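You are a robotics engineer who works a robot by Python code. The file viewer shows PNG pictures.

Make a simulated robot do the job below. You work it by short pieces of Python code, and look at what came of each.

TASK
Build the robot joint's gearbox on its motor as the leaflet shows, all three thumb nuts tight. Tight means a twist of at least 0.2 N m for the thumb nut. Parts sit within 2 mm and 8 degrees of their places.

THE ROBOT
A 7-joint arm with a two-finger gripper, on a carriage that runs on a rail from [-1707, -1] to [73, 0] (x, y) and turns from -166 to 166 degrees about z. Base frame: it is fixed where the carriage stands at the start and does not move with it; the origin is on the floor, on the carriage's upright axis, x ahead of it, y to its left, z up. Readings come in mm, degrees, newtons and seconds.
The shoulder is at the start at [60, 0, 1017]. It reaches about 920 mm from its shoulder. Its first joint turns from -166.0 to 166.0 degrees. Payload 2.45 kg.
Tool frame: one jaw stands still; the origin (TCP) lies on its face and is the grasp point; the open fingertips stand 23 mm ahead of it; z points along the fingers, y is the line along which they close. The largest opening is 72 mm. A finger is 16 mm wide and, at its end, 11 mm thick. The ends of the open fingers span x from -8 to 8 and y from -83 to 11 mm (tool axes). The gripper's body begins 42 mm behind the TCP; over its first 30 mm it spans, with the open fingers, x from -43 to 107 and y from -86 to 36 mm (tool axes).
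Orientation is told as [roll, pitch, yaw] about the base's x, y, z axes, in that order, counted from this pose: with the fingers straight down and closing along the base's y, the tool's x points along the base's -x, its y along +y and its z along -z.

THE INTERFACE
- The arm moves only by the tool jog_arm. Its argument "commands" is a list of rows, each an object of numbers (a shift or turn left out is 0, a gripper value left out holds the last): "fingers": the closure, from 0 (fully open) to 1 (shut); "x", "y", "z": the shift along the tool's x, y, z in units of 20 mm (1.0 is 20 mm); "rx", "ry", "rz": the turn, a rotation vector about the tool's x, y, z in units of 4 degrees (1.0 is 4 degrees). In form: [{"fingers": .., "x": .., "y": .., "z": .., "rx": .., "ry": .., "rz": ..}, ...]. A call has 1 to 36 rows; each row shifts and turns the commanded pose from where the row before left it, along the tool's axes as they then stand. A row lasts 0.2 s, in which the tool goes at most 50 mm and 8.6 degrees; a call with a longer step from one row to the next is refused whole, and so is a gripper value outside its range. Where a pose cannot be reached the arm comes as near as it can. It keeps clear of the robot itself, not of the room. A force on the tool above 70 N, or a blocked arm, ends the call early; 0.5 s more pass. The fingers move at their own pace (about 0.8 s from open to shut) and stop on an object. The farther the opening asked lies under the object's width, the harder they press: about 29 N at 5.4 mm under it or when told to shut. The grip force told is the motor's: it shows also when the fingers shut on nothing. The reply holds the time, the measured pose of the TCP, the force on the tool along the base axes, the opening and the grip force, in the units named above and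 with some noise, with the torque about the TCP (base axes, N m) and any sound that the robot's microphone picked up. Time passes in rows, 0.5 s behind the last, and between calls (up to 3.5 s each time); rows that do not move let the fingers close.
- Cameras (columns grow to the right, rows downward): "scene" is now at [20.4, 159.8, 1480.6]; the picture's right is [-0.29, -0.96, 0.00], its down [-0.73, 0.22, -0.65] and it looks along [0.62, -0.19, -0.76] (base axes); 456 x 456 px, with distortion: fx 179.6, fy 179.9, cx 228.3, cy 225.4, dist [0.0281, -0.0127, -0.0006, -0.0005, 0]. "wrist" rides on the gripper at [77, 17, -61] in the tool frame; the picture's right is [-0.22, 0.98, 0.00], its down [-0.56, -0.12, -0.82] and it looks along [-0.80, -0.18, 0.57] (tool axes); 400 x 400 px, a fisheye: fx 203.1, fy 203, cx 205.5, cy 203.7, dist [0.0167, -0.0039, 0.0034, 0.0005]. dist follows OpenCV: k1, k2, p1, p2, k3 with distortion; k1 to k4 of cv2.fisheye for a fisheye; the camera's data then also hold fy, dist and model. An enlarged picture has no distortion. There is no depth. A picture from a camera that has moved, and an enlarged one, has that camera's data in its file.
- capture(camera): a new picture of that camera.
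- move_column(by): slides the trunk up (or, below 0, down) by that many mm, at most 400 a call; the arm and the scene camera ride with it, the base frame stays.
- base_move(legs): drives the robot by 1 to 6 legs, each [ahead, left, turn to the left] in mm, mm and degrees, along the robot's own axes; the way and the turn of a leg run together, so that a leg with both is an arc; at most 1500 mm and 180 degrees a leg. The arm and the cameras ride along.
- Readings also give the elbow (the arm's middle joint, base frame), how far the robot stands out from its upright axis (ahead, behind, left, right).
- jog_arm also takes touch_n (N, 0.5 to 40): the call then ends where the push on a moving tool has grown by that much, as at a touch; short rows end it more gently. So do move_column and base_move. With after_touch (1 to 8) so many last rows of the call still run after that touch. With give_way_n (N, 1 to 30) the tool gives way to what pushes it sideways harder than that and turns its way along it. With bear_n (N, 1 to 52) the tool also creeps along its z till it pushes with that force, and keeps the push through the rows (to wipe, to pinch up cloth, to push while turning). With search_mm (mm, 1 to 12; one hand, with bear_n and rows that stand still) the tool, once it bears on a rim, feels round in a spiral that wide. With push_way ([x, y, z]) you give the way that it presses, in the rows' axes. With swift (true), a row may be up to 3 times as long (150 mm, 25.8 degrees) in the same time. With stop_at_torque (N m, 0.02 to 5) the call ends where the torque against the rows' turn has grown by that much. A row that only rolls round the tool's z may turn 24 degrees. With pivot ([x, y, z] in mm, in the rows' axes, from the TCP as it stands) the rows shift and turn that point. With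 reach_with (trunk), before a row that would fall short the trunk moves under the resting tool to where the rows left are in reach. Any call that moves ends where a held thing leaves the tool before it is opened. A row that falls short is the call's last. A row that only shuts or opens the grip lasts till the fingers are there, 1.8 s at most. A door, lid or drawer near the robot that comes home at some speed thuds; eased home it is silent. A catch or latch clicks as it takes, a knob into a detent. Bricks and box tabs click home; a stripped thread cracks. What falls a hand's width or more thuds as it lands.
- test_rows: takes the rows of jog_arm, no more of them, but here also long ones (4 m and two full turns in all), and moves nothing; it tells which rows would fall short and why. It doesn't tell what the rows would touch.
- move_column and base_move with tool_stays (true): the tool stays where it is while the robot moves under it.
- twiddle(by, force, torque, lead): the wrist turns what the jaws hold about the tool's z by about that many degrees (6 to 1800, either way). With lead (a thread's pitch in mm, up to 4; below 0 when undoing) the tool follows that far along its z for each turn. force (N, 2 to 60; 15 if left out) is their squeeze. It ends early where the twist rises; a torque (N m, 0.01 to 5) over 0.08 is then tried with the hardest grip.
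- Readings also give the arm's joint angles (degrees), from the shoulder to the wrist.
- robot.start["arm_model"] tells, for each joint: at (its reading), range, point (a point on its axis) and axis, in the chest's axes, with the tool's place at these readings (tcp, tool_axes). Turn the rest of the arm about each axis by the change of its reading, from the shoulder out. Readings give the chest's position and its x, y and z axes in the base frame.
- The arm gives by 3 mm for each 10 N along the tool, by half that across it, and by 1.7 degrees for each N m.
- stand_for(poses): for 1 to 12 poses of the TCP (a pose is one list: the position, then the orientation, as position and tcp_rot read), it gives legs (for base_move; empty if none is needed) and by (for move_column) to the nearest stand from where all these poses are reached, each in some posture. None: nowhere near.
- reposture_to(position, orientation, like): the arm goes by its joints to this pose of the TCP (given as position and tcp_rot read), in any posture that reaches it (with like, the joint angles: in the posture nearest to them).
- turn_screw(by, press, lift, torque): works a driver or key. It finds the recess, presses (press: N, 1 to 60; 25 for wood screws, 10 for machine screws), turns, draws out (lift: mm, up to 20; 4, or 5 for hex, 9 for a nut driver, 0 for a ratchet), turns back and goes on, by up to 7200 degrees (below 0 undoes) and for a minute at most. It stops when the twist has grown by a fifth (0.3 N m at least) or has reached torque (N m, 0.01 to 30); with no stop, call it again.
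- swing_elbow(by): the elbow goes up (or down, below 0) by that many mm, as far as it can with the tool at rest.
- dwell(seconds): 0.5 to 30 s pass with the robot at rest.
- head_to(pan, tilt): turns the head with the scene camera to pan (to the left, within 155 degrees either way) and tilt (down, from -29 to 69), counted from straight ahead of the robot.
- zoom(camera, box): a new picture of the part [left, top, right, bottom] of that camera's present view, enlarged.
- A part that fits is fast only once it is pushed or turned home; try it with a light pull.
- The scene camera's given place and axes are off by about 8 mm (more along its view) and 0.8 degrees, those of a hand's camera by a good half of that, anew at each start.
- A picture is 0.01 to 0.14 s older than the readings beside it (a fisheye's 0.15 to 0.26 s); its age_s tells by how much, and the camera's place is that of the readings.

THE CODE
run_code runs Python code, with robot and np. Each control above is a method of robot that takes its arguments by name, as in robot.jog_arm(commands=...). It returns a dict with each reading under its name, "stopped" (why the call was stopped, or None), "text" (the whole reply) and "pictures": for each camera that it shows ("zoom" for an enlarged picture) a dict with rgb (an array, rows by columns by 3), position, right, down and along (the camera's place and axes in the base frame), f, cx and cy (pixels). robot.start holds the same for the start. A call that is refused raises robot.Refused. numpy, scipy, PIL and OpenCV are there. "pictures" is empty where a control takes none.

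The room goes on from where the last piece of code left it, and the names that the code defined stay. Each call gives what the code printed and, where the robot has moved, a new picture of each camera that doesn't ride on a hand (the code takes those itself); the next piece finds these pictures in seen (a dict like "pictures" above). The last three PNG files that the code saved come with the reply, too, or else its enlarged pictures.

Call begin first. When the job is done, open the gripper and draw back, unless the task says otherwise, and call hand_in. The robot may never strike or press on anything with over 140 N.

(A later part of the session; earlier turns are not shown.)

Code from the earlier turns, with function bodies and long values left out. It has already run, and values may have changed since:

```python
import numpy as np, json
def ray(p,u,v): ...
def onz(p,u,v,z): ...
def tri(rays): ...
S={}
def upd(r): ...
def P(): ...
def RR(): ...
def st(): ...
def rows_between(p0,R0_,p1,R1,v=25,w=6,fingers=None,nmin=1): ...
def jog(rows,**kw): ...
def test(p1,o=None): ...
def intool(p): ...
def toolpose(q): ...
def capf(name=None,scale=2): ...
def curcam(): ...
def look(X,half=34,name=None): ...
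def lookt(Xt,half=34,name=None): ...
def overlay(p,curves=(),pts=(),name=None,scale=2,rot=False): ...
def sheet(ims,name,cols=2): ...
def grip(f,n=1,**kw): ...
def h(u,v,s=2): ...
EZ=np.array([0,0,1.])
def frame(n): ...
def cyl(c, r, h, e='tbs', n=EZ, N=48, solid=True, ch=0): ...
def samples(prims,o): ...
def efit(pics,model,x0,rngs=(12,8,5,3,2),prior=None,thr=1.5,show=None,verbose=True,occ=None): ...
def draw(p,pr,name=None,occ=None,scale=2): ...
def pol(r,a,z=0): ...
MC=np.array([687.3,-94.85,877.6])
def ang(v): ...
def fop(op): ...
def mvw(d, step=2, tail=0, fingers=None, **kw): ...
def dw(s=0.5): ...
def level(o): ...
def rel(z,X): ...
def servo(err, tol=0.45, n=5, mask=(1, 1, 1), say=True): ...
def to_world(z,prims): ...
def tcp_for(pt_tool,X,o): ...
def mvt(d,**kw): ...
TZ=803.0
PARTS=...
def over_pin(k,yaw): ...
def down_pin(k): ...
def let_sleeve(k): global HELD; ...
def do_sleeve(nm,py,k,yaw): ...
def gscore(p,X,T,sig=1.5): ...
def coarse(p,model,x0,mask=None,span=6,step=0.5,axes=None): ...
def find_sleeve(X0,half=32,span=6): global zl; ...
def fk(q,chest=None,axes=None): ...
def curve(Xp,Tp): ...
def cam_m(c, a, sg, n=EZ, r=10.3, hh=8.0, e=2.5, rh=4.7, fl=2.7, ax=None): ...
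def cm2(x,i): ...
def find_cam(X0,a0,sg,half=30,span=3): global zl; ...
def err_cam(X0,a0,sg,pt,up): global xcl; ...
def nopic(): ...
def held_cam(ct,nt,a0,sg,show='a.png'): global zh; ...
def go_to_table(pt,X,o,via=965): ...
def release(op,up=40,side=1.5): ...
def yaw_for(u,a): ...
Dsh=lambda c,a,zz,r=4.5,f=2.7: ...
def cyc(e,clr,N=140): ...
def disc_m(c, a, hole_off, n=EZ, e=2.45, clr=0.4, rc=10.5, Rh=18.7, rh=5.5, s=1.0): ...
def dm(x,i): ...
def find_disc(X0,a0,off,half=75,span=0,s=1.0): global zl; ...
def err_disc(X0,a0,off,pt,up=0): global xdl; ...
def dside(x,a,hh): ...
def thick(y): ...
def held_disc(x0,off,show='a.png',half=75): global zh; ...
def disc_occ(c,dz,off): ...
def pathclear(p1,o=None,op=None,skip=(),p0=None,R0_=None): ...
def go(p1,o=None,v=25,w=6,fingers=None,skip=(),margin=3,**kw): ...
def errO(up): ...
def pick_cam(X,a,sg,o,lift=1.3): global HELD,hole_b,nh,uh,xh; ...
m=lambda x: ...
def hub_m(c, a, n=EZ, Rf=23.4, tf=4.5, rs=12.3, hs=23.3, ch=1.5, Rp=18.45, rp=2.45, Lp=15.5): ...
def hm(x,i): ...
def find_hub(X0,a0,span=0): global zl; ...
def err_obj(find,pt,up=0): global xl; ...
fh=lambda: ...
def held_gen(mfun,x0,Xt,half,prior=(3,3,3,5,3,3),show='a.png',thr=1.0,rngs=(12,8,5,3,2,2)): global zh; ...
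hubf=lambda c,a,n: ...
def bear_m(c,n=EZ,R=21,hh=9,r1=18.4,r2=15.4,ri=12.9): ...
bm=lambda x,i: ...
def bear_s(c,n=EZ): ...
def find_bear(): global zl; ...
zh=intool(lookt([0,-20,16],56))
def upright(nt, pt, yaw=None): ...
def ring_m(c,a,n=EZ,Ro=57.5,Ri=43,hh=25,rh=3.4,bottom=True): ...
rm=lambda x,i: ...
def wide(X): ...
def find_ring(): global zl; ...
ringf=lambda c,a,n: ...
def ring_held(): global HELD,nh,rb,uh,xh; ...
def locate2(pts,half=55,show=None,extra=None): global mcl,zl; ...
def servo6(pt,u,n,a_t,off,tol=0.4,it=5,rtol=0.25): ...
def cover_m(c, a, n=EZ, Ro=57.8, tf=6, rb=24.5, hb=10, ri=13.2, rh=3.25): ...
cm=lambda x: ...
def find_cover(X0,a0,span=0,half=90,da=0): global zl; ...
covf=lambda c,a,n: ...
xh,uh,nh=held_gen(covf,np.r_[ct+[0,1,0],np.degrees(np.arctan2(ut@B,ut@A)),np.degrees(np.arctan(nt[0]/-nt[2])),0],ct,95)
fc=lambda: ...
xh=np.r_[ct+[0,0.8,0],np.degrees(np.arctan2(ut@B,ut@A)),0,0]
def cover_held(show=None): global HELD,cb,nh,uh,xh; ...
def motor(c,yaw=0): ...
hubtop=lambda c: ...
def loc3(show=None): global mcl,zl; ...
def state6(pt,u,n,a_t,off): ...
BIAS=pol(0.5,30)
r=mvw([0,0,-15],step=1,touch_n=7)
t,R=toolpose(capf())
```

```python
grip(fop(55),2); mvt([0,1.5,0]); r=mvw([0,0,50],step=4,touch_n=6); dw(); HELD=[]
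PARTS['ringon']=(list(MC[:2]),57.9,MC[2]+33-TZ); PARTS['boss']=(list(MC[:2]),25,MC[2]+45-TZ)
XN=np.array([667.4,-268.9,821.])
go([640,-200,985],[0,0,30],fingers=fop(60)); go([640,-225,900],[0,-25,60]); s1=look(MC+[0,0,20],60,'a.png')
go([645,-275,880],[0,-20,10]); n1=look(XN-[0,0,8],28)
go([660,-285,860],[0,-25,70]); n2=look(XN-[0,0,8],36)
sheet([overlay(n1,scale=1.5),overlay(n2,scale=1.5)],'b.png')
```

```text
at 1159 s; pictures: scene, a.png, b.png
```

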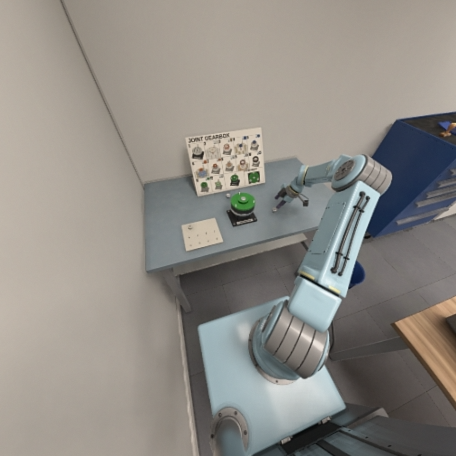

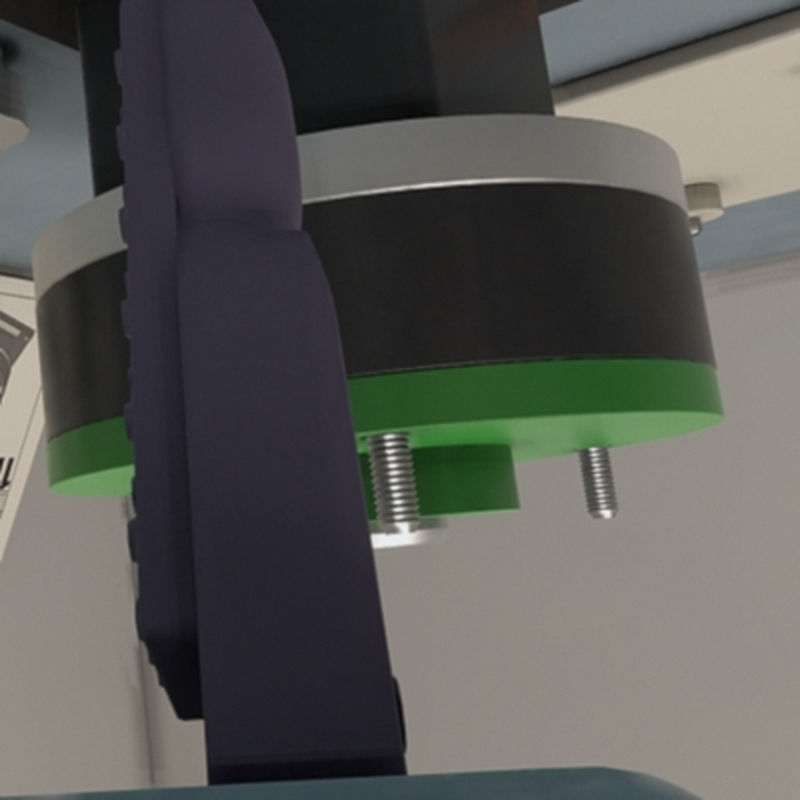

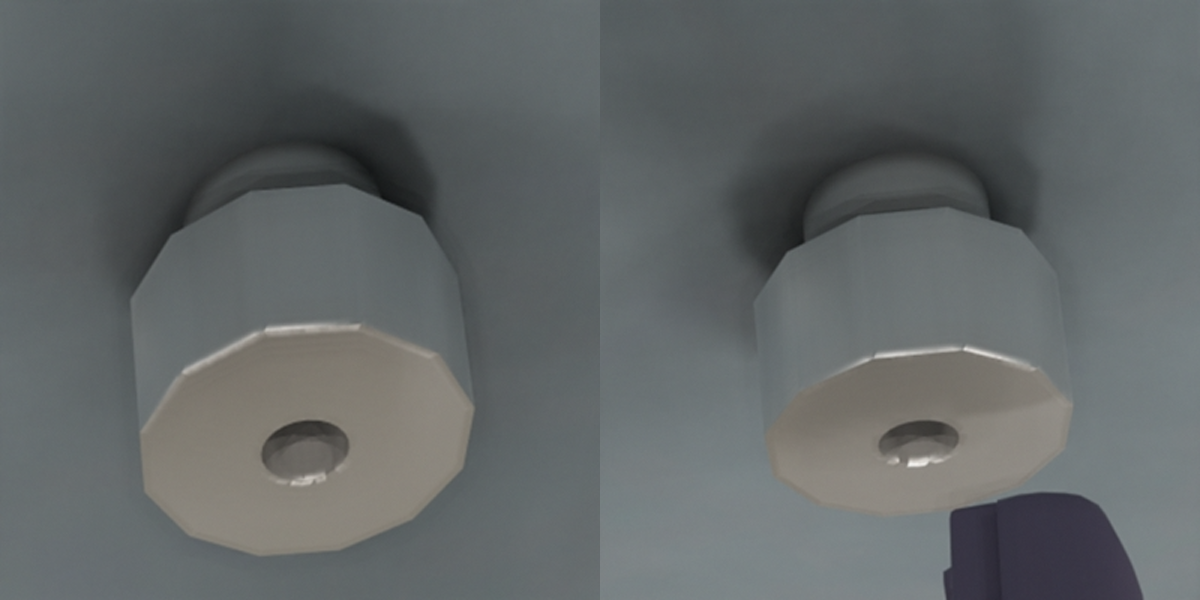

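```python
X,e=tri([ray(n1,*h(305,452,1.5)),ray(n2,*h(319,443,1.5))]); print(X,e)
for uv in[(264,327),(360,323),(437,353),(474,406),(463,468),(340,549),(258,555),(145,492),(141,431),(183,373)]:
    d=onz(n1,*h(*uv,1.5),X[2])-X; print(np.round([np.hypot(*d[:2]),ang(d)%30],1),end='')
def nut_m(c,a,n=EZ,R=12.4,hh=12,rc=8,H=20,rh=3.1):
    A,B,N=frame(n);c=np.array(c);Xs=[];Ts=[]
    V=[c+R*(np.cos(np.radians(a+30*k))*A+np.sin(np.radians(a+30*k))*B) for k in range(13)]
    for k in range(12):
        d=V[k+1]-V[k]
        for s in(.15,.38,.62,.85): Xs.append(V[k]+s*d);Ts.append(d/np.linalg.norm(d))
    Xs=np.array(Xs);Ts=np.array(Ts)
    return [curve(np.r_[Xs,Xs-hh*N],np.r_[Ts,Ts]),cyl(c,R*0.962,hh,'',n=n),cyl(c-hh*N,rc,H-hh,'bs',n=n),cyl(c,rh,0,'h',n=n,N=28)]
a0=np.median([ang(onz(n1,*h(*uv,1.5),X[2])-X)%30 for uv in[(264,327),(360,323),(437,353),(340,549),(258,555)]])
nm_=lambda x,i:nut_m(x[:3]+x[9:12]*(1 if i else -1),x[3],EZ,*x[4:9])
xn=efit([n1,n2],nm_,np.r_[X,a0,12.3,12,8,X[2]-TZ,3.1,0,0,0],rngs=(20,14,9,5,3,2),prior=[3,3,2,10,2,4,3,3,1,.6,.6,.6],thr=0.8,show='a.png')
```

```text
[ 667.18 -269.91  824.73] [0.39063606694171144, 0.3906360669415353]
[14.  14.3][13.7 16.5][13.3 18.1][13.  19.2][12.6 18.4][12.  15.9][12.1 12.9][12.8 11.9][13.2 11.4][13.4 13.1]fit [667.05, -269.82, 824.73, 15.03, 12.94, 11.97, 7.97, 20.58, 3.34, 0.56, 0.23, 0.07] sd [1.41, 0.95, 1.31, 0.37, 0.23, 0.22, 0.15, 0.38, 0.06, 0.55, 0.74, 0.25] n [119, 117] med 0.16
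at 1159 s; pictures: a.png
```

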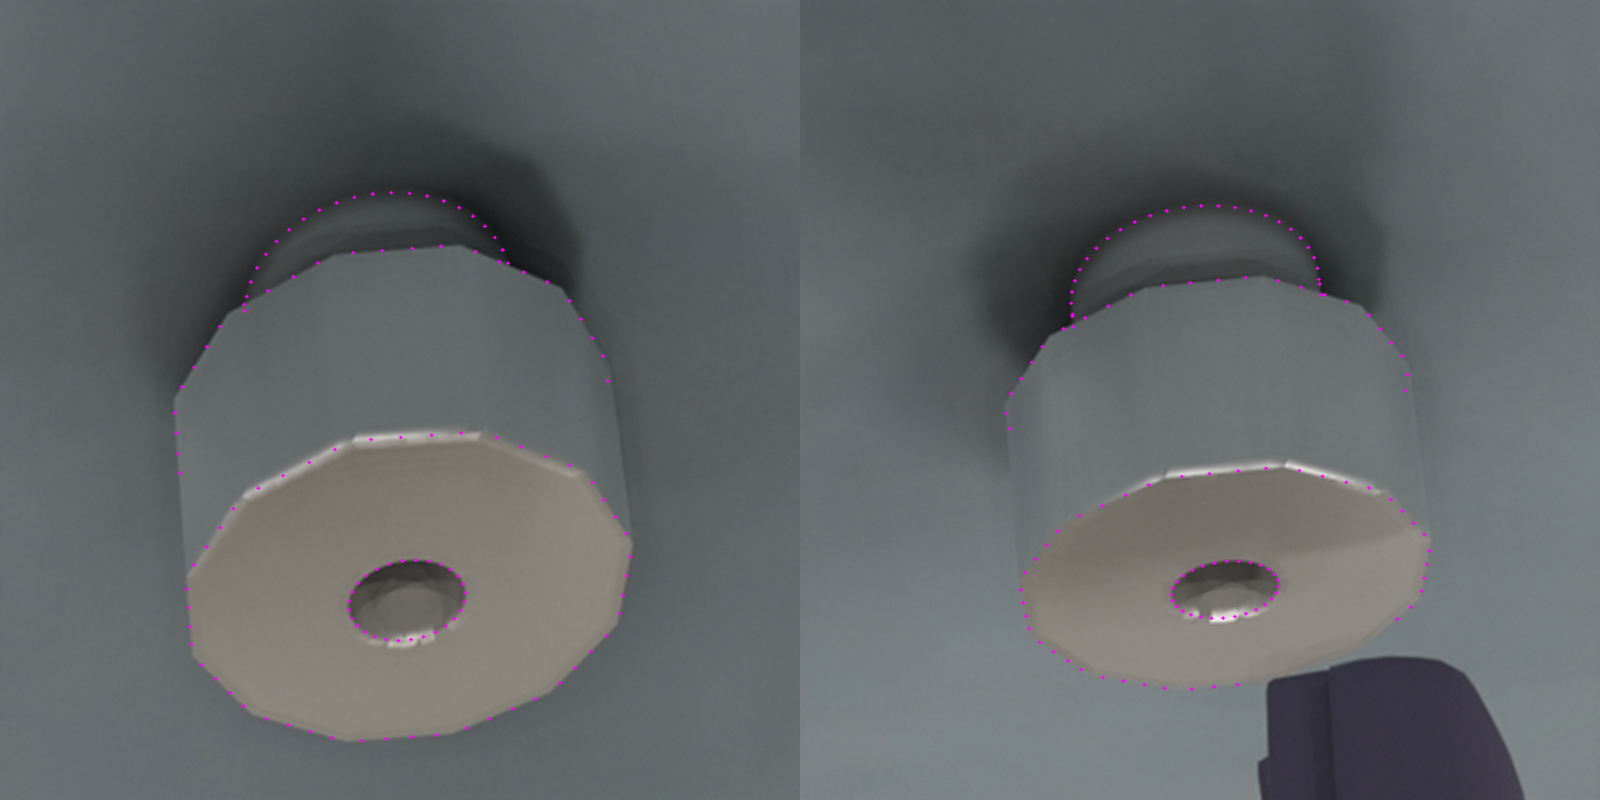

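```python
NK=dict(R=12.98,hh=12.0,rc=8.0,H=20.65,rh=3.35)
def find_nut(X0,a0=None,span=3,half=38):
    global zl
    zl=look(np.array(X0)-[0,0,7],half);m=lambda x:nut_m(x[:3],x[3],**NK);x0=np.r_[X0,0 if a0 is None else a0]
    x0=coarse(zl,m,x0,span=span)
    if a0 is None:
        x0[3]=max(np.arange(0,30,1.5),key=lambda a:gscore(zl,*samples(m(np.r_[x0[:3],a])[:1],zl['position'])[:2],1.2))
    return efit([zl],m,x0,rngs=(8,5,3,2,2),prior=[5,5,2,10],thr=0.8,verbose=False)
nutf=lambda c,a,n:nut_m(c,a,n,**NK)
def pick_nut(nm,X,a,o,depth=13.0):
    global xh,uh,nh,HELD,nb
    go(tcp_for([-0.4,-14.2,34],X,o),o,fingers=fop(33)); level(o); fn=lambda:find_nut(X,a)
    servo(err_obj(fn,[-0.4,-14.2,25]),tol=0.6,n=3); print(xl)
    r=mvw([0,0,-(25-depth)],step=1.5,touch_n=3); dw(); print(r['stopped'])
    servo(err_obj(fn,[-0.4,-12.8,depth]),tol=0.6,n=2); ct=rel(zl,xl[:3]); ut=toolpose(zl)[1].T@pol(1,xl[3]); print(ct)
    grip(1,2); print(st()); r=mvw([0,0,25],step=4,touch_n=6); dw(); PARTS.pop(nm)
    A,B,N=frame([0,0,-1.])
    xh,uh,nh=held_gen(nutf,np.r_[ct[0],-11.7,ct[2],15,0,0],[0,-12,20],42,prior=(3,3,3,5,1,1),thr=0.8)
    HELD=[cyl(xh[:3],13,12,'',n=nh),cyl(xh[:3],8,20.7,'',n=nh)]; nb=xh[:3]-nh*NK['H']
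XN=np.array([667.1,-269.8,824.2]); PARTS['nutC']=(list(XN[:2]),13,21)
go([660,-280,885],[0,0,30]); pick_nut('nutC',XN,15,[0,0,30])
```

```text
err [ 0.69  1.67 -8.57]
  err [-0.04 -0.01  0.37]
[ 668.08 -268.68  823.8    14.98]
None
  err [ 0.76 -1.38  0.54]
  err [ 0.19 -0.15  0.44]
[ -0.49 -13.02  12.56]
t=1172.0 p=[660.4, -256.6, 836.8] r=[0.2, 0.0, 30.1] F=[0.9, -0.1, 0.6] T=[0.0, 0.0, 0.02] op=23.3 gf=29.2 stop=None
fit [-0.38, -11.08, 13.24, 7.0, -0.33, -0.59] sd [0.13, 0.05, 0.14, 0.87, 0.18, 0.19] n [91] med 0.25
at 1174 s; pictures: scene, a.png
```

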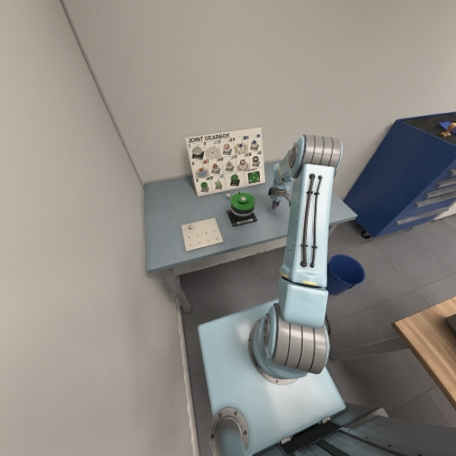

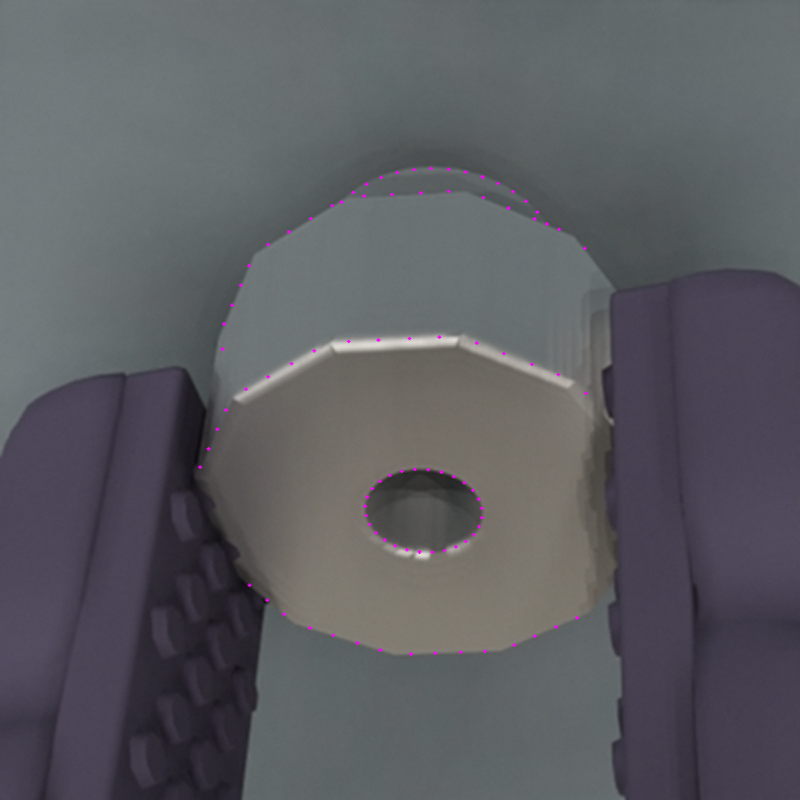

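```python
NUTS={}; CZ=32.5
def motor(c,yaw=0,co=np.zeros(3)):
    cc=c+co
    pr=[cyl(cc+[0,0,CZ],57.65,32,'t',N=160),cyl(cc+[0,0,CZ+11.2],24.85,11.2,'tb',N=72),cyl(c+[0,0,48.85],12.5,6,'')]
    for k in range(3):
        if k in NUTS: pr+=[cyl(c+pol(51.5,120*k+yaw,NUTS[k]),13,12,''),cyl(c+pol(51.5,120*k+yaw,NUTS[k]),8,21,'')]
        else:
            q=cyl(c+pol(51.5,120*k+yaw,45),2.92,12.5,'s',N=16);q['m']=20;pr+=[q,cyl(c+pol(51.5,120*k+yaw,45.9),2.05,0,'h',N=16)]
    return pr
def loc4(k,show=None):
    global zl,mcl
    pics=[look(MC+[0,0,35],85),look(MC+pol(51.5,120*k,42),30)];zl=pics[0]
    x=efit(pics,lambda x:motor(x[:3],x[3],np.r_[x[4:6],0]),list(MC)+[0,0,0],rngs=(10,7,4,3,2,2),prior=[3,3,1,.1,.3,.3],occ=to_world(zl,HELD),show=show,verbose=bool(show))
    mcl=x[:3];return x
def err_stud(k,pt,zz):
    def f():
        x=loc4(k);t,R=toolpose(zl);return x[:3]+pol(51.5,120*k+x[3],zz)-(t+R@pt)
    return f
o=[0,0,60]; k=2
go([660,-256,1000]); go(tcp_for(nb,MC+pol(51.5,120*k,75),o),o); go(tcp_for(nb,MC+pol(51.5,120*k,60),o),o,v=5); level(o); print(S['joint angles'])
loc4(k,'a.png'); print(err_stud(k,nb,60)())
```

```text
[22.2, 35.5, 11.6, 94.7, -24.7, 59.3, -82.7]
fit [688.19, -95.72, 878.48, -1.21, -0.1, 0.44] sd [0.06, 0.08, 0.12, 0.06, 0.07, 0.07] n [199, 67] med 0.26
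[1.2  0.   1.85]
at 1183 s; pictures: scene, a.png
```

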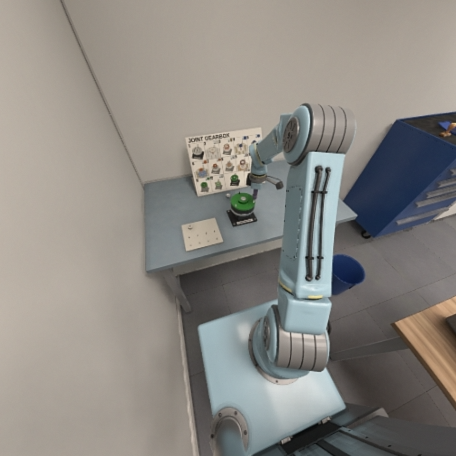

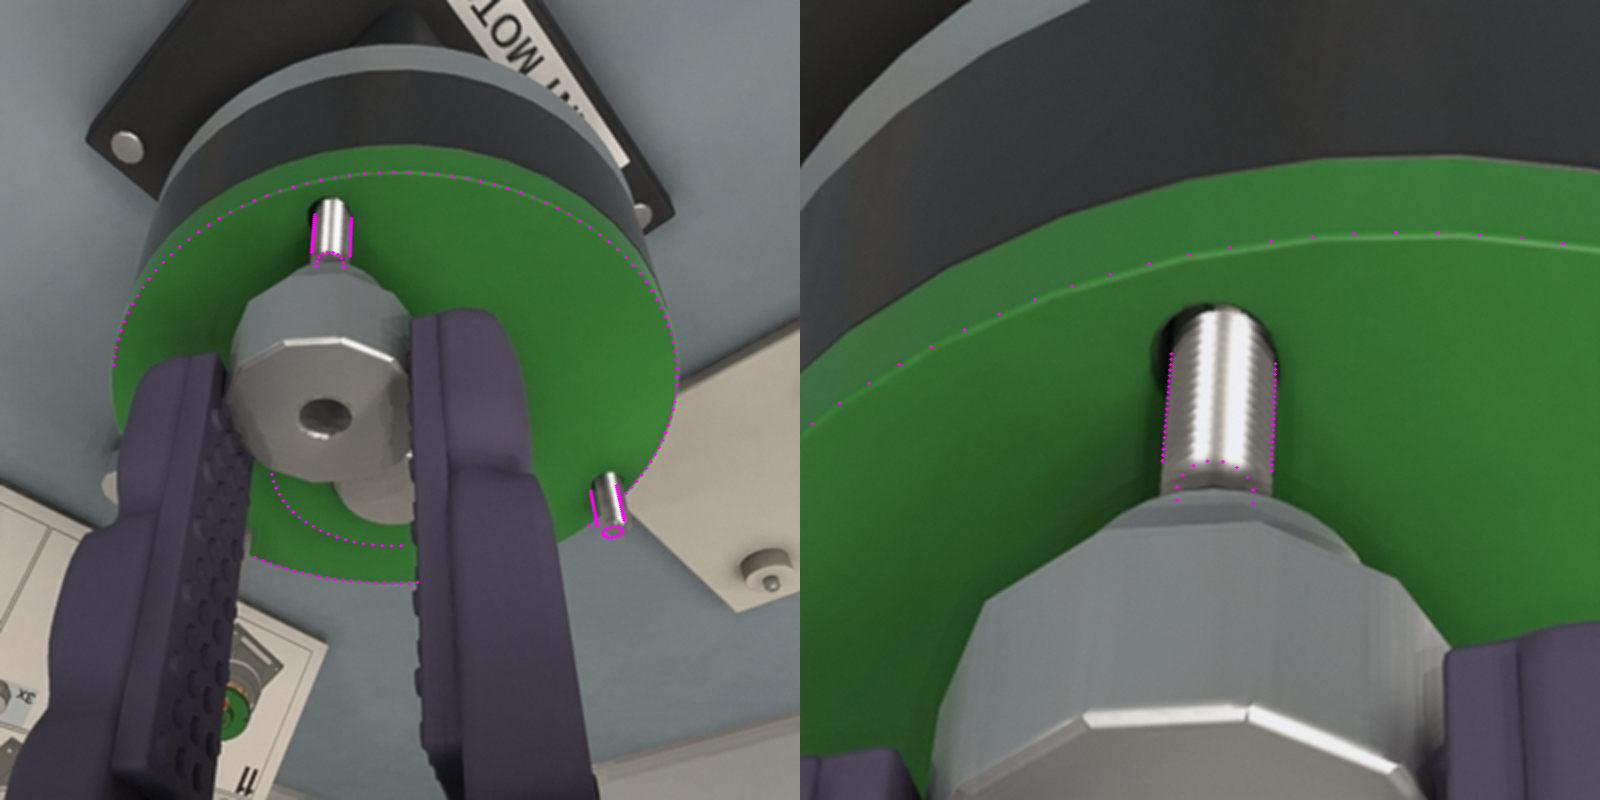

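```python
go(P()+pol(22,60,18),o,v=6)
pics=[look(MC+[0,0,35],85),look(MC+pol(51.5,240,42),24),look(MC+pol(51.5,120,42),20)];zl=pics[0]
def mm(x):
    c=x[:3];cc=c+np.r_[x[4:6],0]
    pr=[cyl(cc+[0,0,CZ],57.65,32,'t',N=160),cyl(cc+[0,0,CZ+11.2],24.85,11.2,'tb',N=72),cyl(c+[0,0,48.85],12.5,6,'')]
    for k in range(3):
        q=cyl(c+pol(51.5,120*k+x[3],45),2.92,12.5,'s',N=16);q['m']=20;pr+=[q,cyl(c+pol(51.5,120*k+x[3],x[6]),x[7],0,'h',N=16)]
    return pr
x=efit(pics,mm,list(MC)+[0,0,0,46.5,2.05],rngs=(14,10,7,4,3,2,2),prior=[3,3,1,.1,.3,.3,3,.3],occ=to_world(zl,HELD),show='a.png')
```

```text
fit [688.3, -94.17, 878.75, 0.07, -0.03, -0.82, 44.68, 2.96] sd [0.06, 0.08, 0.07, 0.05, 0.07, 0.09, 0.14, 0.04] n [280, 73, 69] med 0.32
at 1185 s; pictures: scene, a.png
```

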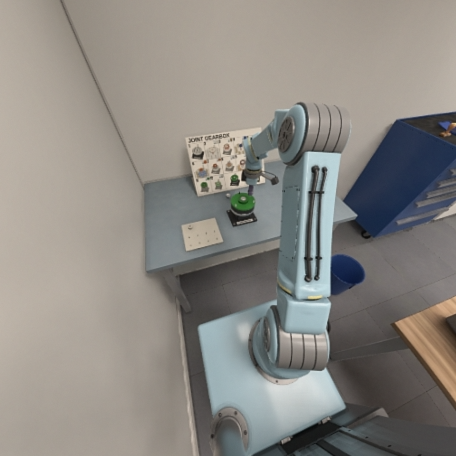

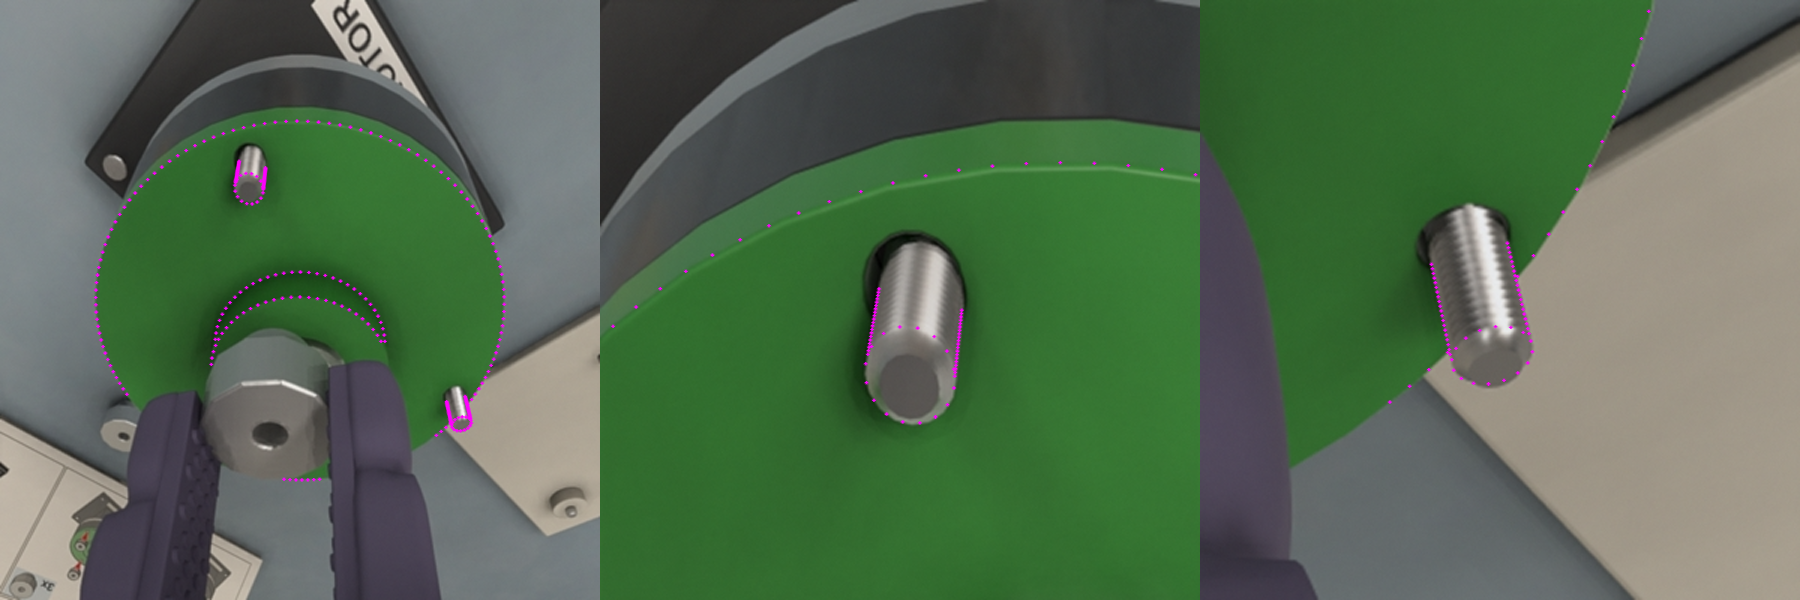

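```python
CO=np.array([-0.03,-0.72,0])
def motor(c,yaw=0):
    cc=c+CO
    pr=[cyl(cc+[0,0,CZ],57.65,32,'t',N=160),cyl(cc+[0,0,CZ+11.2],24.85,11.2,'tb',N=72),cyl(c+[0,0,48.85],12.5,6,'')]
    for k in range(3):
        if k in NUTS: pr+=[cyl(c+pol(51.5,120*k+yaw,NUTS[k]),13,12,''),cyl(c+pol(51.5,120*k+yaw,NUTS[k]),8,21,'')]
        else:
            q=cyl(c+pol(51.5,120*k+yaw,44.7),2.92,12.2,'s',N=16);q['m']=20;pr+=[q]
    return pr
def loc4(k,show=None):
    global zl,mcl
    pics=[look(MC+[0,0,35],85),look(MC+pol(51.5,120*k,42),30)];zl=pics[0];occ=to_world(zl,HELD)
    x=efit(pics[:1],lambda x:motor(x[:3]),MC+[0.5,0,0.7],rngs=(8,5,3,2),prior=[3,3,1],occ=occ,verbose=False)
    x=efit(pics,lambda x:motor(x[:3]),x,rngs=(8,5,3,2),prior=[3,3,1],occ=occ,show=show,verbose=bool(show))
    mcl=x[:3];return np.r_[x,0]
go(tcp_for(nb,MC+pol(51.5,120*k,60),o),o,v=5); level(o)
servo(err_stud(k,nb,56),tol=0.5,n=2); servo(err_stud(k,nb,48.5),tol=0.4,n=4); loc4(k,'a.png')
r=mvw([0,0,-18],step=1,touch_n=3); dw(); print(bool(r['stopped']),err_stud(k,nb,CZ)(),st())
```

```text
err [ 1.13  1.29 -4.76]
  err [-0.39  0.08  0.29]
  err [-0.39  0.08 -7.22]
  err [ 0.33 -0.08 -0.12]
fit [688.3, -93.96, 877.76] sd [0.05, 0.05, 0.1] n [167, 37] med 0.33
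True [ 0.81  0.6  -5.52] t=1194.1 p=[652.6, -133.9, 950.8] r=[-0.1, 0.1, 60.1] F=[-0.8, -0.7, -0.3] T=[0.0, -0.03, -0.02] op=23.3 gf=29.0 stop=None
at 1194 s; pictures: scene, a.png
```

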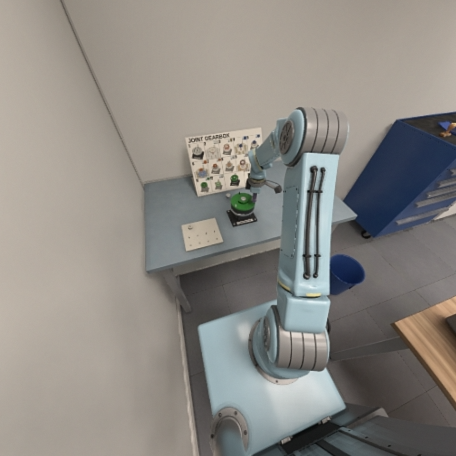

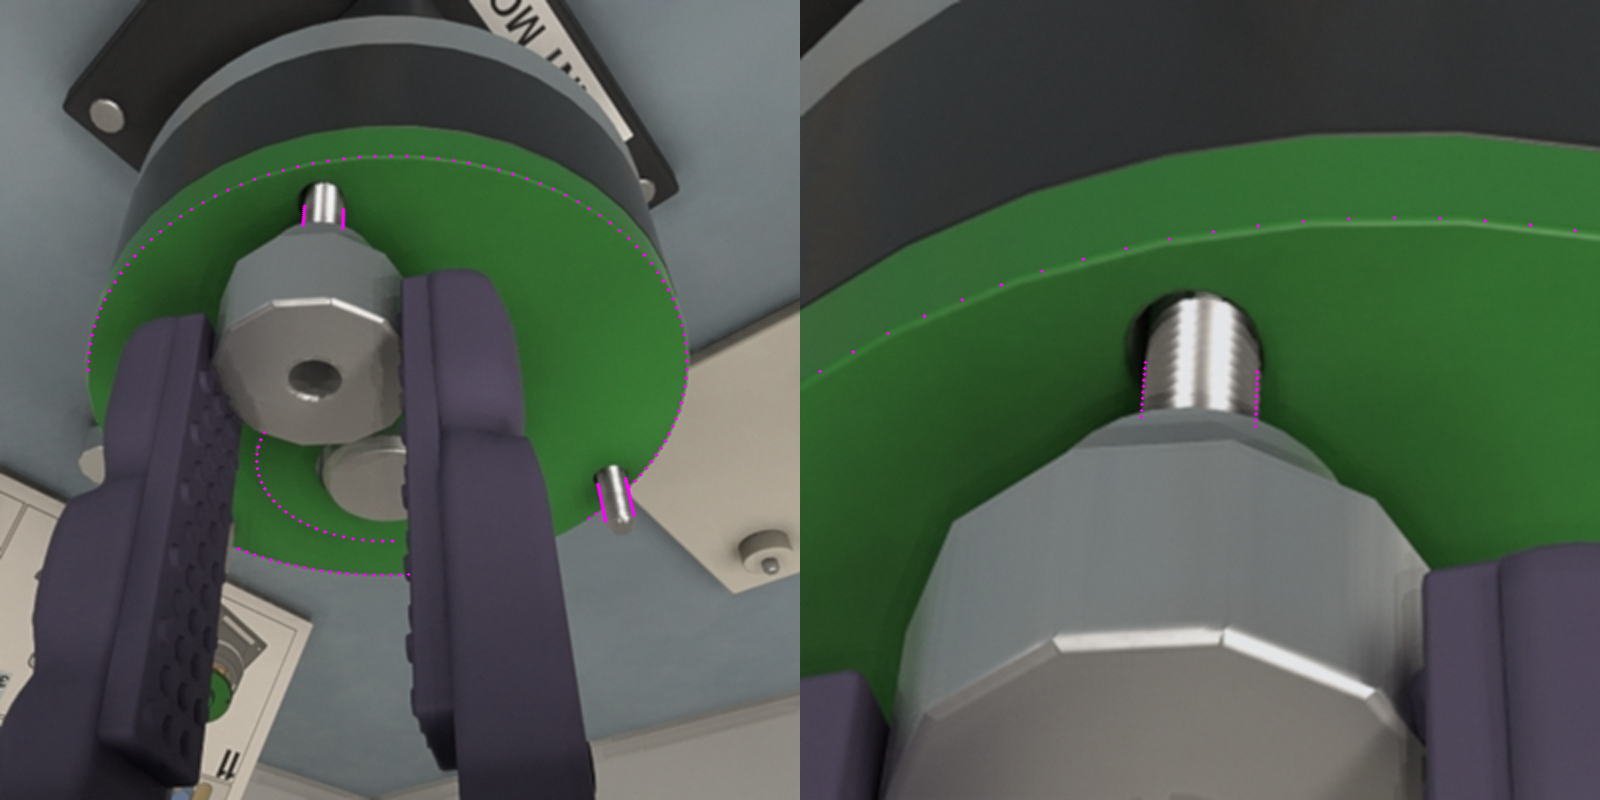

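```python
def ctr(): return P()+RR()@np.array([-0.4,-S['opening']/2+0.6,0])
mvw([0.4,0.3,-0.5]); dw(); print(st(),ctr())
r=upd(robot.twiddle(by=90,force=15,lead=1.0,torque=0.3)); print(r['text']); dw(); print(ctr())
z=look(MC+pol(51.5,240,50),45,'a.png')
```

```text
t=1194.9 p=[652.6, -133.9, 950.8] r=[-0.1, 0.1, 60.1] F=[0.9, -0.4, -0.7] T=[-0.02, -0.02, 0.02] op=23.3 gf=28.6 stop=None [ 662.38 -139.06  950.82]
t: 1200.9
position: [667.3, -128.8, 949.4]
tcp_rot: [0.4, -0.2, -29.9]
wrist_force: [2.4, 2.5, -0.3]
mean force: [2.72, 1.55, -0.1]
torque: [0.05, -0.07, 0.06]
opening: 37.5
finger_force: 0.2
joint angles: [5.1, 38.9, -12.9, 92.5, -4.4, 57.9, -7.9]
elbow: [412.5, -33.8, 1310.9]
trunk travel left (down, up): [-503.0, 87.0]
robot x, y, heading: [71.4, -1.1, 0.2]
stands out: [660.0, 1987.0, 225.0, 219.0]
chest position: [69.5, 0.0, 1020.3]
chest axes: [[1.0, 0.0, -0.0002], [0.0, 1.0, -0.0001], [0.0002, 0.0001, 1.0]]
head pan, tilt: [-17.2, 49.7]
fingers rolled: 90.0
strokes: 2
[ 658.6  -144.73  949.27]
at 1201 s; pictures: scene, a.png
```

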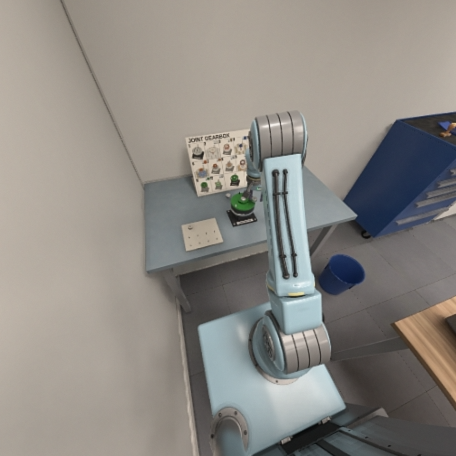

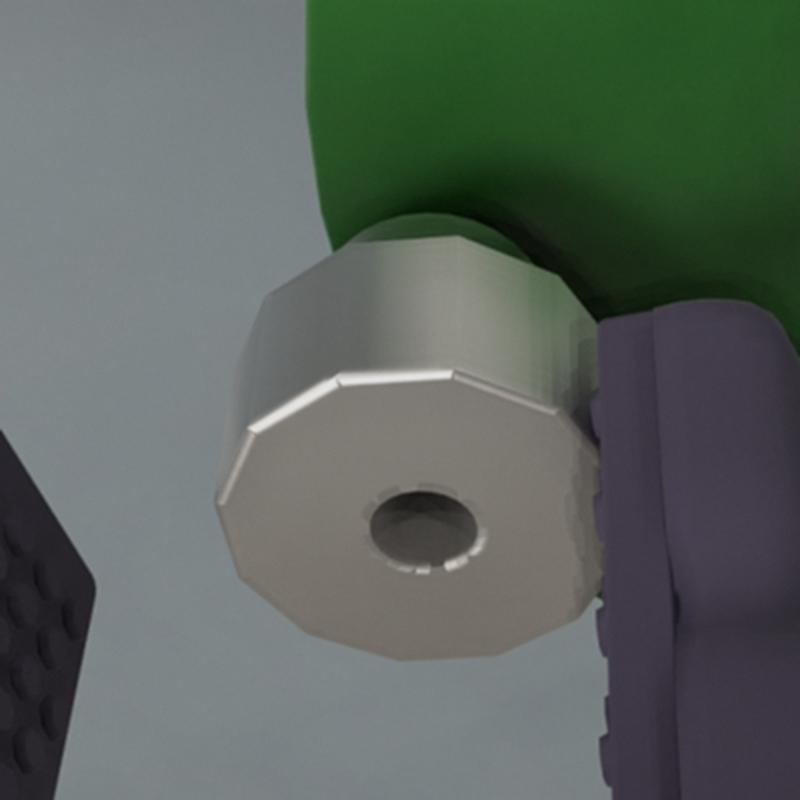

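```python
def nut_state(k,show=None,z0=None):
    global zl
    t,R=toolpose(curcam() | dict(R=RR())) if False else (P(),RR())
    pics=[look(MC+pol(25,120*k,35),85),look(MC+pol(51.5,120*k,48),42)];zl=pics[0]
    z0=NUTS.get(k,58) if z0 is None else z0; NUTS[k]=z0
    c=efit(pics[:1],lambda x:motor(x[:3]),MC+[0.5,0,0.7],rngs=(9,6,3,2),prior=[3,3,1],verbose=False)
    m=lambda x:nut_m(x[:3],x[3],**NK);x0=np.r_[c+pol(51.5,120*k,z0),0]
    x0=coarse(pics[1],m,x0,span=3,axes=(EZ,0.3*RR()[:,1]))
    x0[3]=max(np.arange(0,30,1.5),key=lambda a:gscore(pics[1],*samples(m(np.r_[x0[:3],a])[:1],pics[1]['position'])[:2],1.2))
    x=efit(pics[1:],m,x0,rngs=(6,4,2,2),prior=[.3,.3,3,10],thr=0.8,verbose=False)
    # slide along the view ray to the stud's axis
    d=x[:3]-zl['position'];s=c+pol(51.5,120*k);lam=((s-x[:3])[:2]@d[:2])/(d[:2]@d[:2]);y=x[:3]+lam*d
    NUTS[k]=y[2]-c[2]; print('nut',k,'top',round(x[2]-c[2],2),'on axis',round(NUTS[k],2),'off',(x[:3]-s)[:2],'angle',round(x[3]%30,1),'in tool',rel(zl,x[:3]))
    if show: sheet([draw(pics[0],motor(c),scale=1.5),draw(pics[1],m(x),scale=1.5)],show)
    return x,c
def tw(**kw):
    r=upd(robot.twiddle(**kw)); t=r['text'].split('\n'); print(r['stopped'],[l for l in t if l.split(':')[0] not in('t','position','tcp_rot','wrist_force','elbow','trunk travel left (down, up)','robot x, y, heading','stands out','chest position','chest axes','head pan, tilt','opening','finger_force')]); print(st()); dw(); return r
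nut_state(2,z0=58.4)
tw(by=720,force=15,lead=1.0,torque=0.3); nut_state(2,'a.png',z0=56.4);
```

```text
nut 2 top 57.43 on axis 57.49 off [-0.04 -0.13] angle 7.5 in tool [ -1.23 -11.44  13.64]
the arm has no room for the strokes ['torque: [-0.02, -0.01, -0.02]', 'joint angles: [-22.5, 97.4, -117.1, 96.3, 21.7, 162.9, 173.6]', 'fingers rolled: 263.0', 'strokes: 5', 'stopped: the arm has no room for the strokes']
t=1228.6 p=[647.2, -136.6, 950.2] r=[0.3, 0.1, 42.3] F=[2.9, -1.7, -0.8] T=[-0.02, -0.01, -0.02] op=23.6 gf=29.4 stop=the arm has no room for the strokes
nut 2 top 57.4 on axis 56.99 off [-0.42 -0.15] angle 24.3 in tool [ -8.56 -11.63  13.66]
at 1229 s; pictures: scene, a.png
```

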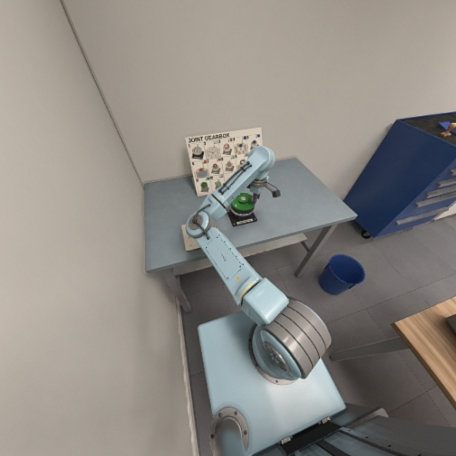

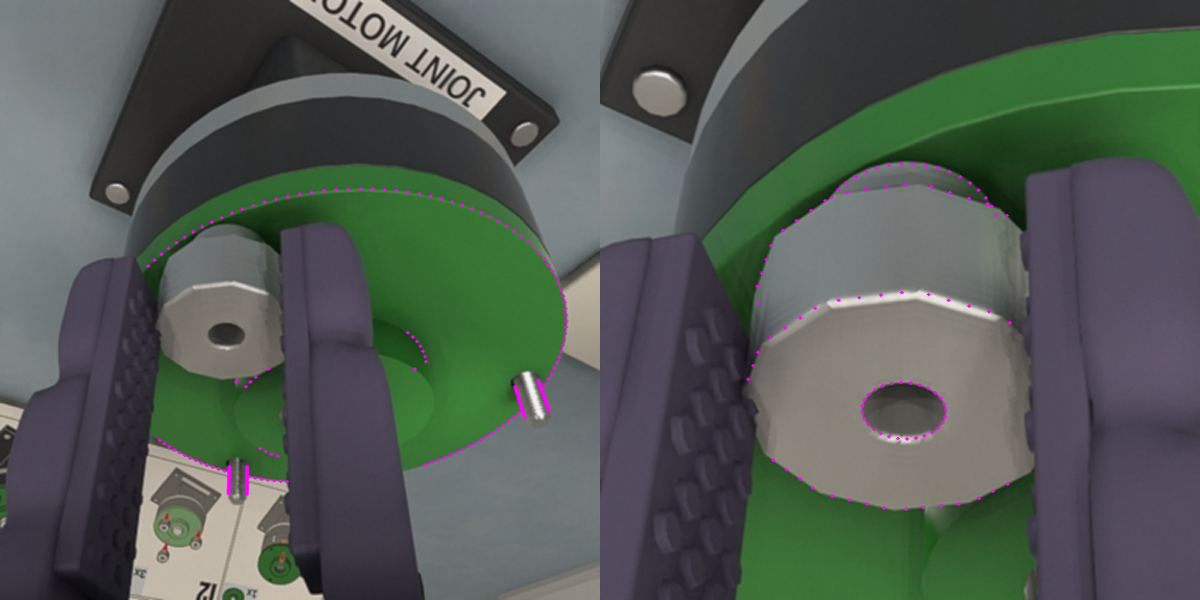

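```python
print(S['elbow'],S['joint angles'],S['stands out'])
grip(fop(36),2); print(st())
rows=rows_between([0,0,0],RR(),RR()@[0,2.5,0],RR(),v=3)+rows_between([0,0,0],RR(),[0,0,70],RR(),v=5)
print(robot.test_rows(commands=rows)['text']); nopic()
```

```text
[516.9, 123.7, 983.3] [-22.5, 97.4, -117.1, 96.2, 21.7, 162.9, 173.7] [647.0, 1987.0, 225.0, 218.0]
t=1230.1 p=[646.8, -135.6, 948.3] r=[0.3, 0.0, 42.3] F=[0.0, 0.6, -0.6] T=[-0.03, 0.0, 0.01] op=35.7 gf=0.0 stop=None
every row is in reach
at 1230 s; pictures: scene, a.png
```

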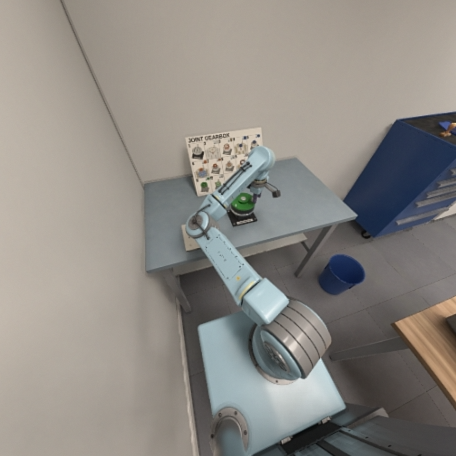

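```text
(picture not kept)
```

```python
r=jog(rows,touch_n=6); dw(); print(st(),S['joint angles'],S['elbow'])
r=upd(robot.swing_elbow(by=200)); dw(); print(st(),S['joint angles'],S['elbow'])
print(test([540,-120,1120])); go([540,-120,1120],v=15); print(st(),S['joint angles'],S['elbow'],S['stands out'])
nopic()
```

```text
t=1234.0 p=[646.8, -134.7, 1019.0] r=[0.3, 0.0, 42.3] F=[0.4, 0.0, 0.5] T=[0.01, 0.0, -0.01] op=35.7 gf=0.0 stop=None [-22.5, 88.3, -117.6, 92.3, 13.7, 162.6, 173.6] [516.6, 124.2, 1051.8]
t=1234.9 p=[646.8, -134.7, 1019.0] r=[0.3, 0.0, 42.3] F=[0.9, -0.2, 0.8] T=[0.02, 0.0, 0.03] op=35.7 gf=0.1 stop=None [-22.5, 88.3, -117.6, 92.3, 13.7, 162.6, 173.6] [516.6, 124.2, 1051.8]
every row is in reach
t=1237.8 p=[541.2, -118.8, 1120.1] r=[0.3, 0.1, 42.3] F=[0.3, -0.2, -0.5] T=[0.03, -0.02, 0.0] op=35.7 gf=0.0 stop=None [-30.1, 73.6, -121.2, 104.1, -0.2, 152.9, 169.1] [480.5, 163.5, 1151.7] [540.0, 1987.0, 240.0, 218.0]
at 1238 s; pictures: scene, a.png
```

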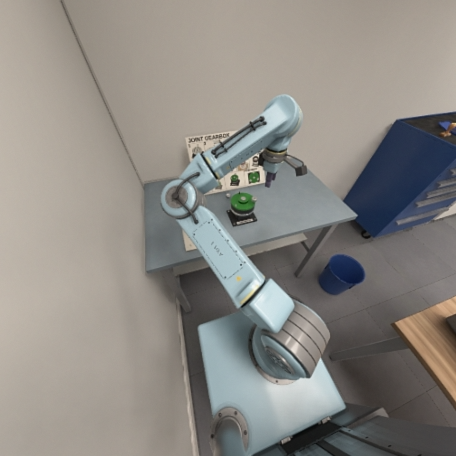

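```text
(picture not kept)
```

```python
def jpath(q1):
    q0=np.array(S['joint angles']);E=[];T=[];W=[]
    for s in np.linspace(0,1,30):
        pts,ax,tc,R=fk(q0+s*(np.array(q1)-q0));E.append(pts[3]);T.append(tc);W.append(pts[5])
    for n,A in(('elbow',E),('wrist',W),('tcp',T)): print(n,np.min(A,0),np.max(A,0))
    return np.array(E),np.array(T)
HOMEQ=[16,13,1,105,-21,73,-22]
E,T=jpath(HOMEQ)
if E[:,1].max()<260 and T[:,2].min()>1030 and T[:,0].max()<780:
    r=upd(robot.reposture_to(position=[550,-120,1120],orientation=[0,0,0],like=HOMEQ)); dw(); print(st(),S['joint angles'],r['stopped'])
nopic()
```

```text
elbow [ 253.61  -41.21 1153.99] [ 479.91  163.72 1407.22]
wrist [ 535.87 -268.28 1158.62] [ 562.63 -113.64 1303.04]
tcp [ 461.7  -193.39 1012.88] [ 547.13 -114.81 1121.45]
at 1238 s; pictures: a.png
```

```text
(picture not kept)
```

```python
r=upd(robot.reposture_to(position=[550,-120,1120],orientation=[0,0,0],like=HOMEQ)); dw(); print(st(),S['joint angles'],r['stopped'])
nopic()
```

```text
t=1244.4 p=[549.6, -119.6, 1119.9] r=[0.0, -0.1, 0.1] F=[0.5, 0.1, -0.2] T=[-0.03, 0.01, 0.02] op=35.7 gf=0.0 stop=None [20.7, 12.9, 5.7, 102.5, -22.8, 76.4, -36.1] None
at 1244 s; pictures: scene, a.png
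```

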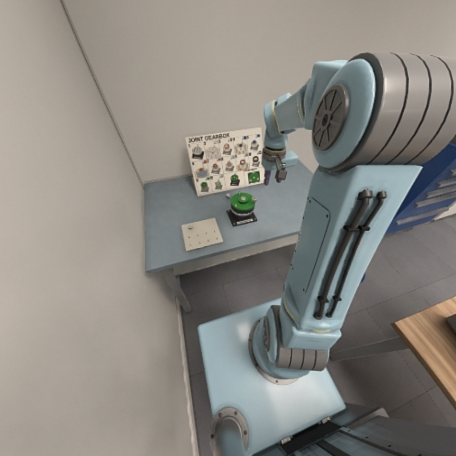

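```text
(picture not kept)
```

```python
NTOP=13.2
def nut_in_tool(guess,span=2.5):
    global zh
    zh=intool(lookt(np.array(guess)+[0,0,6],44));m=lambda x:nut_m(x[:3],x[3],np.array([0,0,-1.]),**NK)
    x0=coarse(zh,m,np.r_[guess,0],span=span)
    x0[3]=max(np.arange(0,30,1.5),key=lambda a:gscore(zh,*samples(m(np.r_[x0[:3],a])[:1],zh['position'])[:2],1.2))
    x0=coarse(zh,m,x0,span=1.0,step=0.25)
    return efit([zh],m,x0,rngs=(7,4,3,2,2),prior=[3,3,2,10],thr=0.8,verbose=False)
def centre_nut(tgt,guess=None,tol=0.55,n=3):
    g=np.array(tgt if guess is None else guess,float)
    for i in range(n+1):
        x=nut_in_tool(g);e=x[:3]-tgt
        if np.abs(e).max()>6: raise RuntimeError('nut far off %s'%x)
        if (np.linalg.norm(e[:2])<tol and abs(e[2])<0.8) or i==n: return x
        mvt(e*(1 if i==0 else 0.6),step=2);dw();g=np.array(tgt,float)
def spin(deg,pivot,per=8.0,lead=0.0,**kw):
    # deg>0: clockwise from above
    n=int(np.ceil(abs(deg)/per));rows=[dict(rz=deg/n/4,z=lead*deg/360/n/20) for i in range(n)]
    for i in range(0,n,36):
        r=jog(rows[i:i+36],pivot=[float(v) for v in pivot],**kw)
        if r['stopped']: break
    return r
Y0=95
def stroke(deg=170,per=8.0,tq=0.12,squeeze=19.5,lead=1.0):
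    x=centre_nut(np.array([-0.4,-12.2,NTOP]),guess=[-0.4,-15,NTOP]); grip(fop(squeeze),2); dw(); y0=S['tcp_rot'][2]; T0=S['torque'][2]; s0=st()
    piv=[x[0],-S['opening']/2+0.55,0]
    r=spin(deg,piv,per,lead,stop_at_torque=tq); s=r['stopped']; dw(); turned=(y0-S['tcp_rot'][2])%360
    print(' nut in tool',x[:3],'turned',round(turned,1),'Tz',S['torque'][2],'F',S['wrist_force'],'op',S['opening'],'gf',S['finger_force'],'stop',s and s[:60],np.round(S['joint angles']).astype(int).tolist())
    return s,turned,piv
def back(piv,yaw=None):
    yaw=Y0 if yaw is None else yaw
    grip(fop(32),2); mvt([0,3.2,0],step=3.5); r=spin(-((yaw-S['tcp_rot'][2]+90)%360-90),[piv[0],piv[1]-3.2,0]); dw()
    if r['stopped']: raise RuntimeError(r['stopped'])
    level([0,0,yaw])
def above_nut(k,yaw=None):
    o=[0,0,Y0 if yaw is None else yaw];X=MC+pol(51.5,120*k,NUTS[k])
    go(tcp_for([-0.4,-15,70],X,o),o,fingers=fop(32)); go(tcp_for([-0.4,-15,27],X,o),o); level(o)
    x=centre_nut(np.array([-0.4,-15,26]),n=2); r=mvt([0,0,x[2]-NTOP],step=1.5,touch_n=3); dw()
    if r['stopped']: raise RuntimeError('touch')
NUTS[2]=57.2; HELD=[]
above_nut(2); nut_state(2)
s,turned,piv=stroke(); back(piv); nut_state(2,'a.png'); print(S['joint angles'])
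```

```text
nut 2 top 57.19 on axis 56.86 off [-0.25 -0.28] angle 23.8 in tool [ -0.23 -14.39  13.34]
 nut in tool [ -0.74 -12.38  13.8 ] turned 169.9 Tz 0.03 F [6.0, -0.4, -0.9] op 24.7 gf 28.0 stop None [1, 41, -21, 91, 1, 60, 31]
nut 2 top 56.61 on axis 56.28 off [-0.29 -0.27] angle 5.8 in tool [ -0.74 -15.49  13.83]
[30.8, 38.3, 23.1, 96.3, -34.1, 57.5, -110.2]
at 1273 s; pictures: scene, a.png
```

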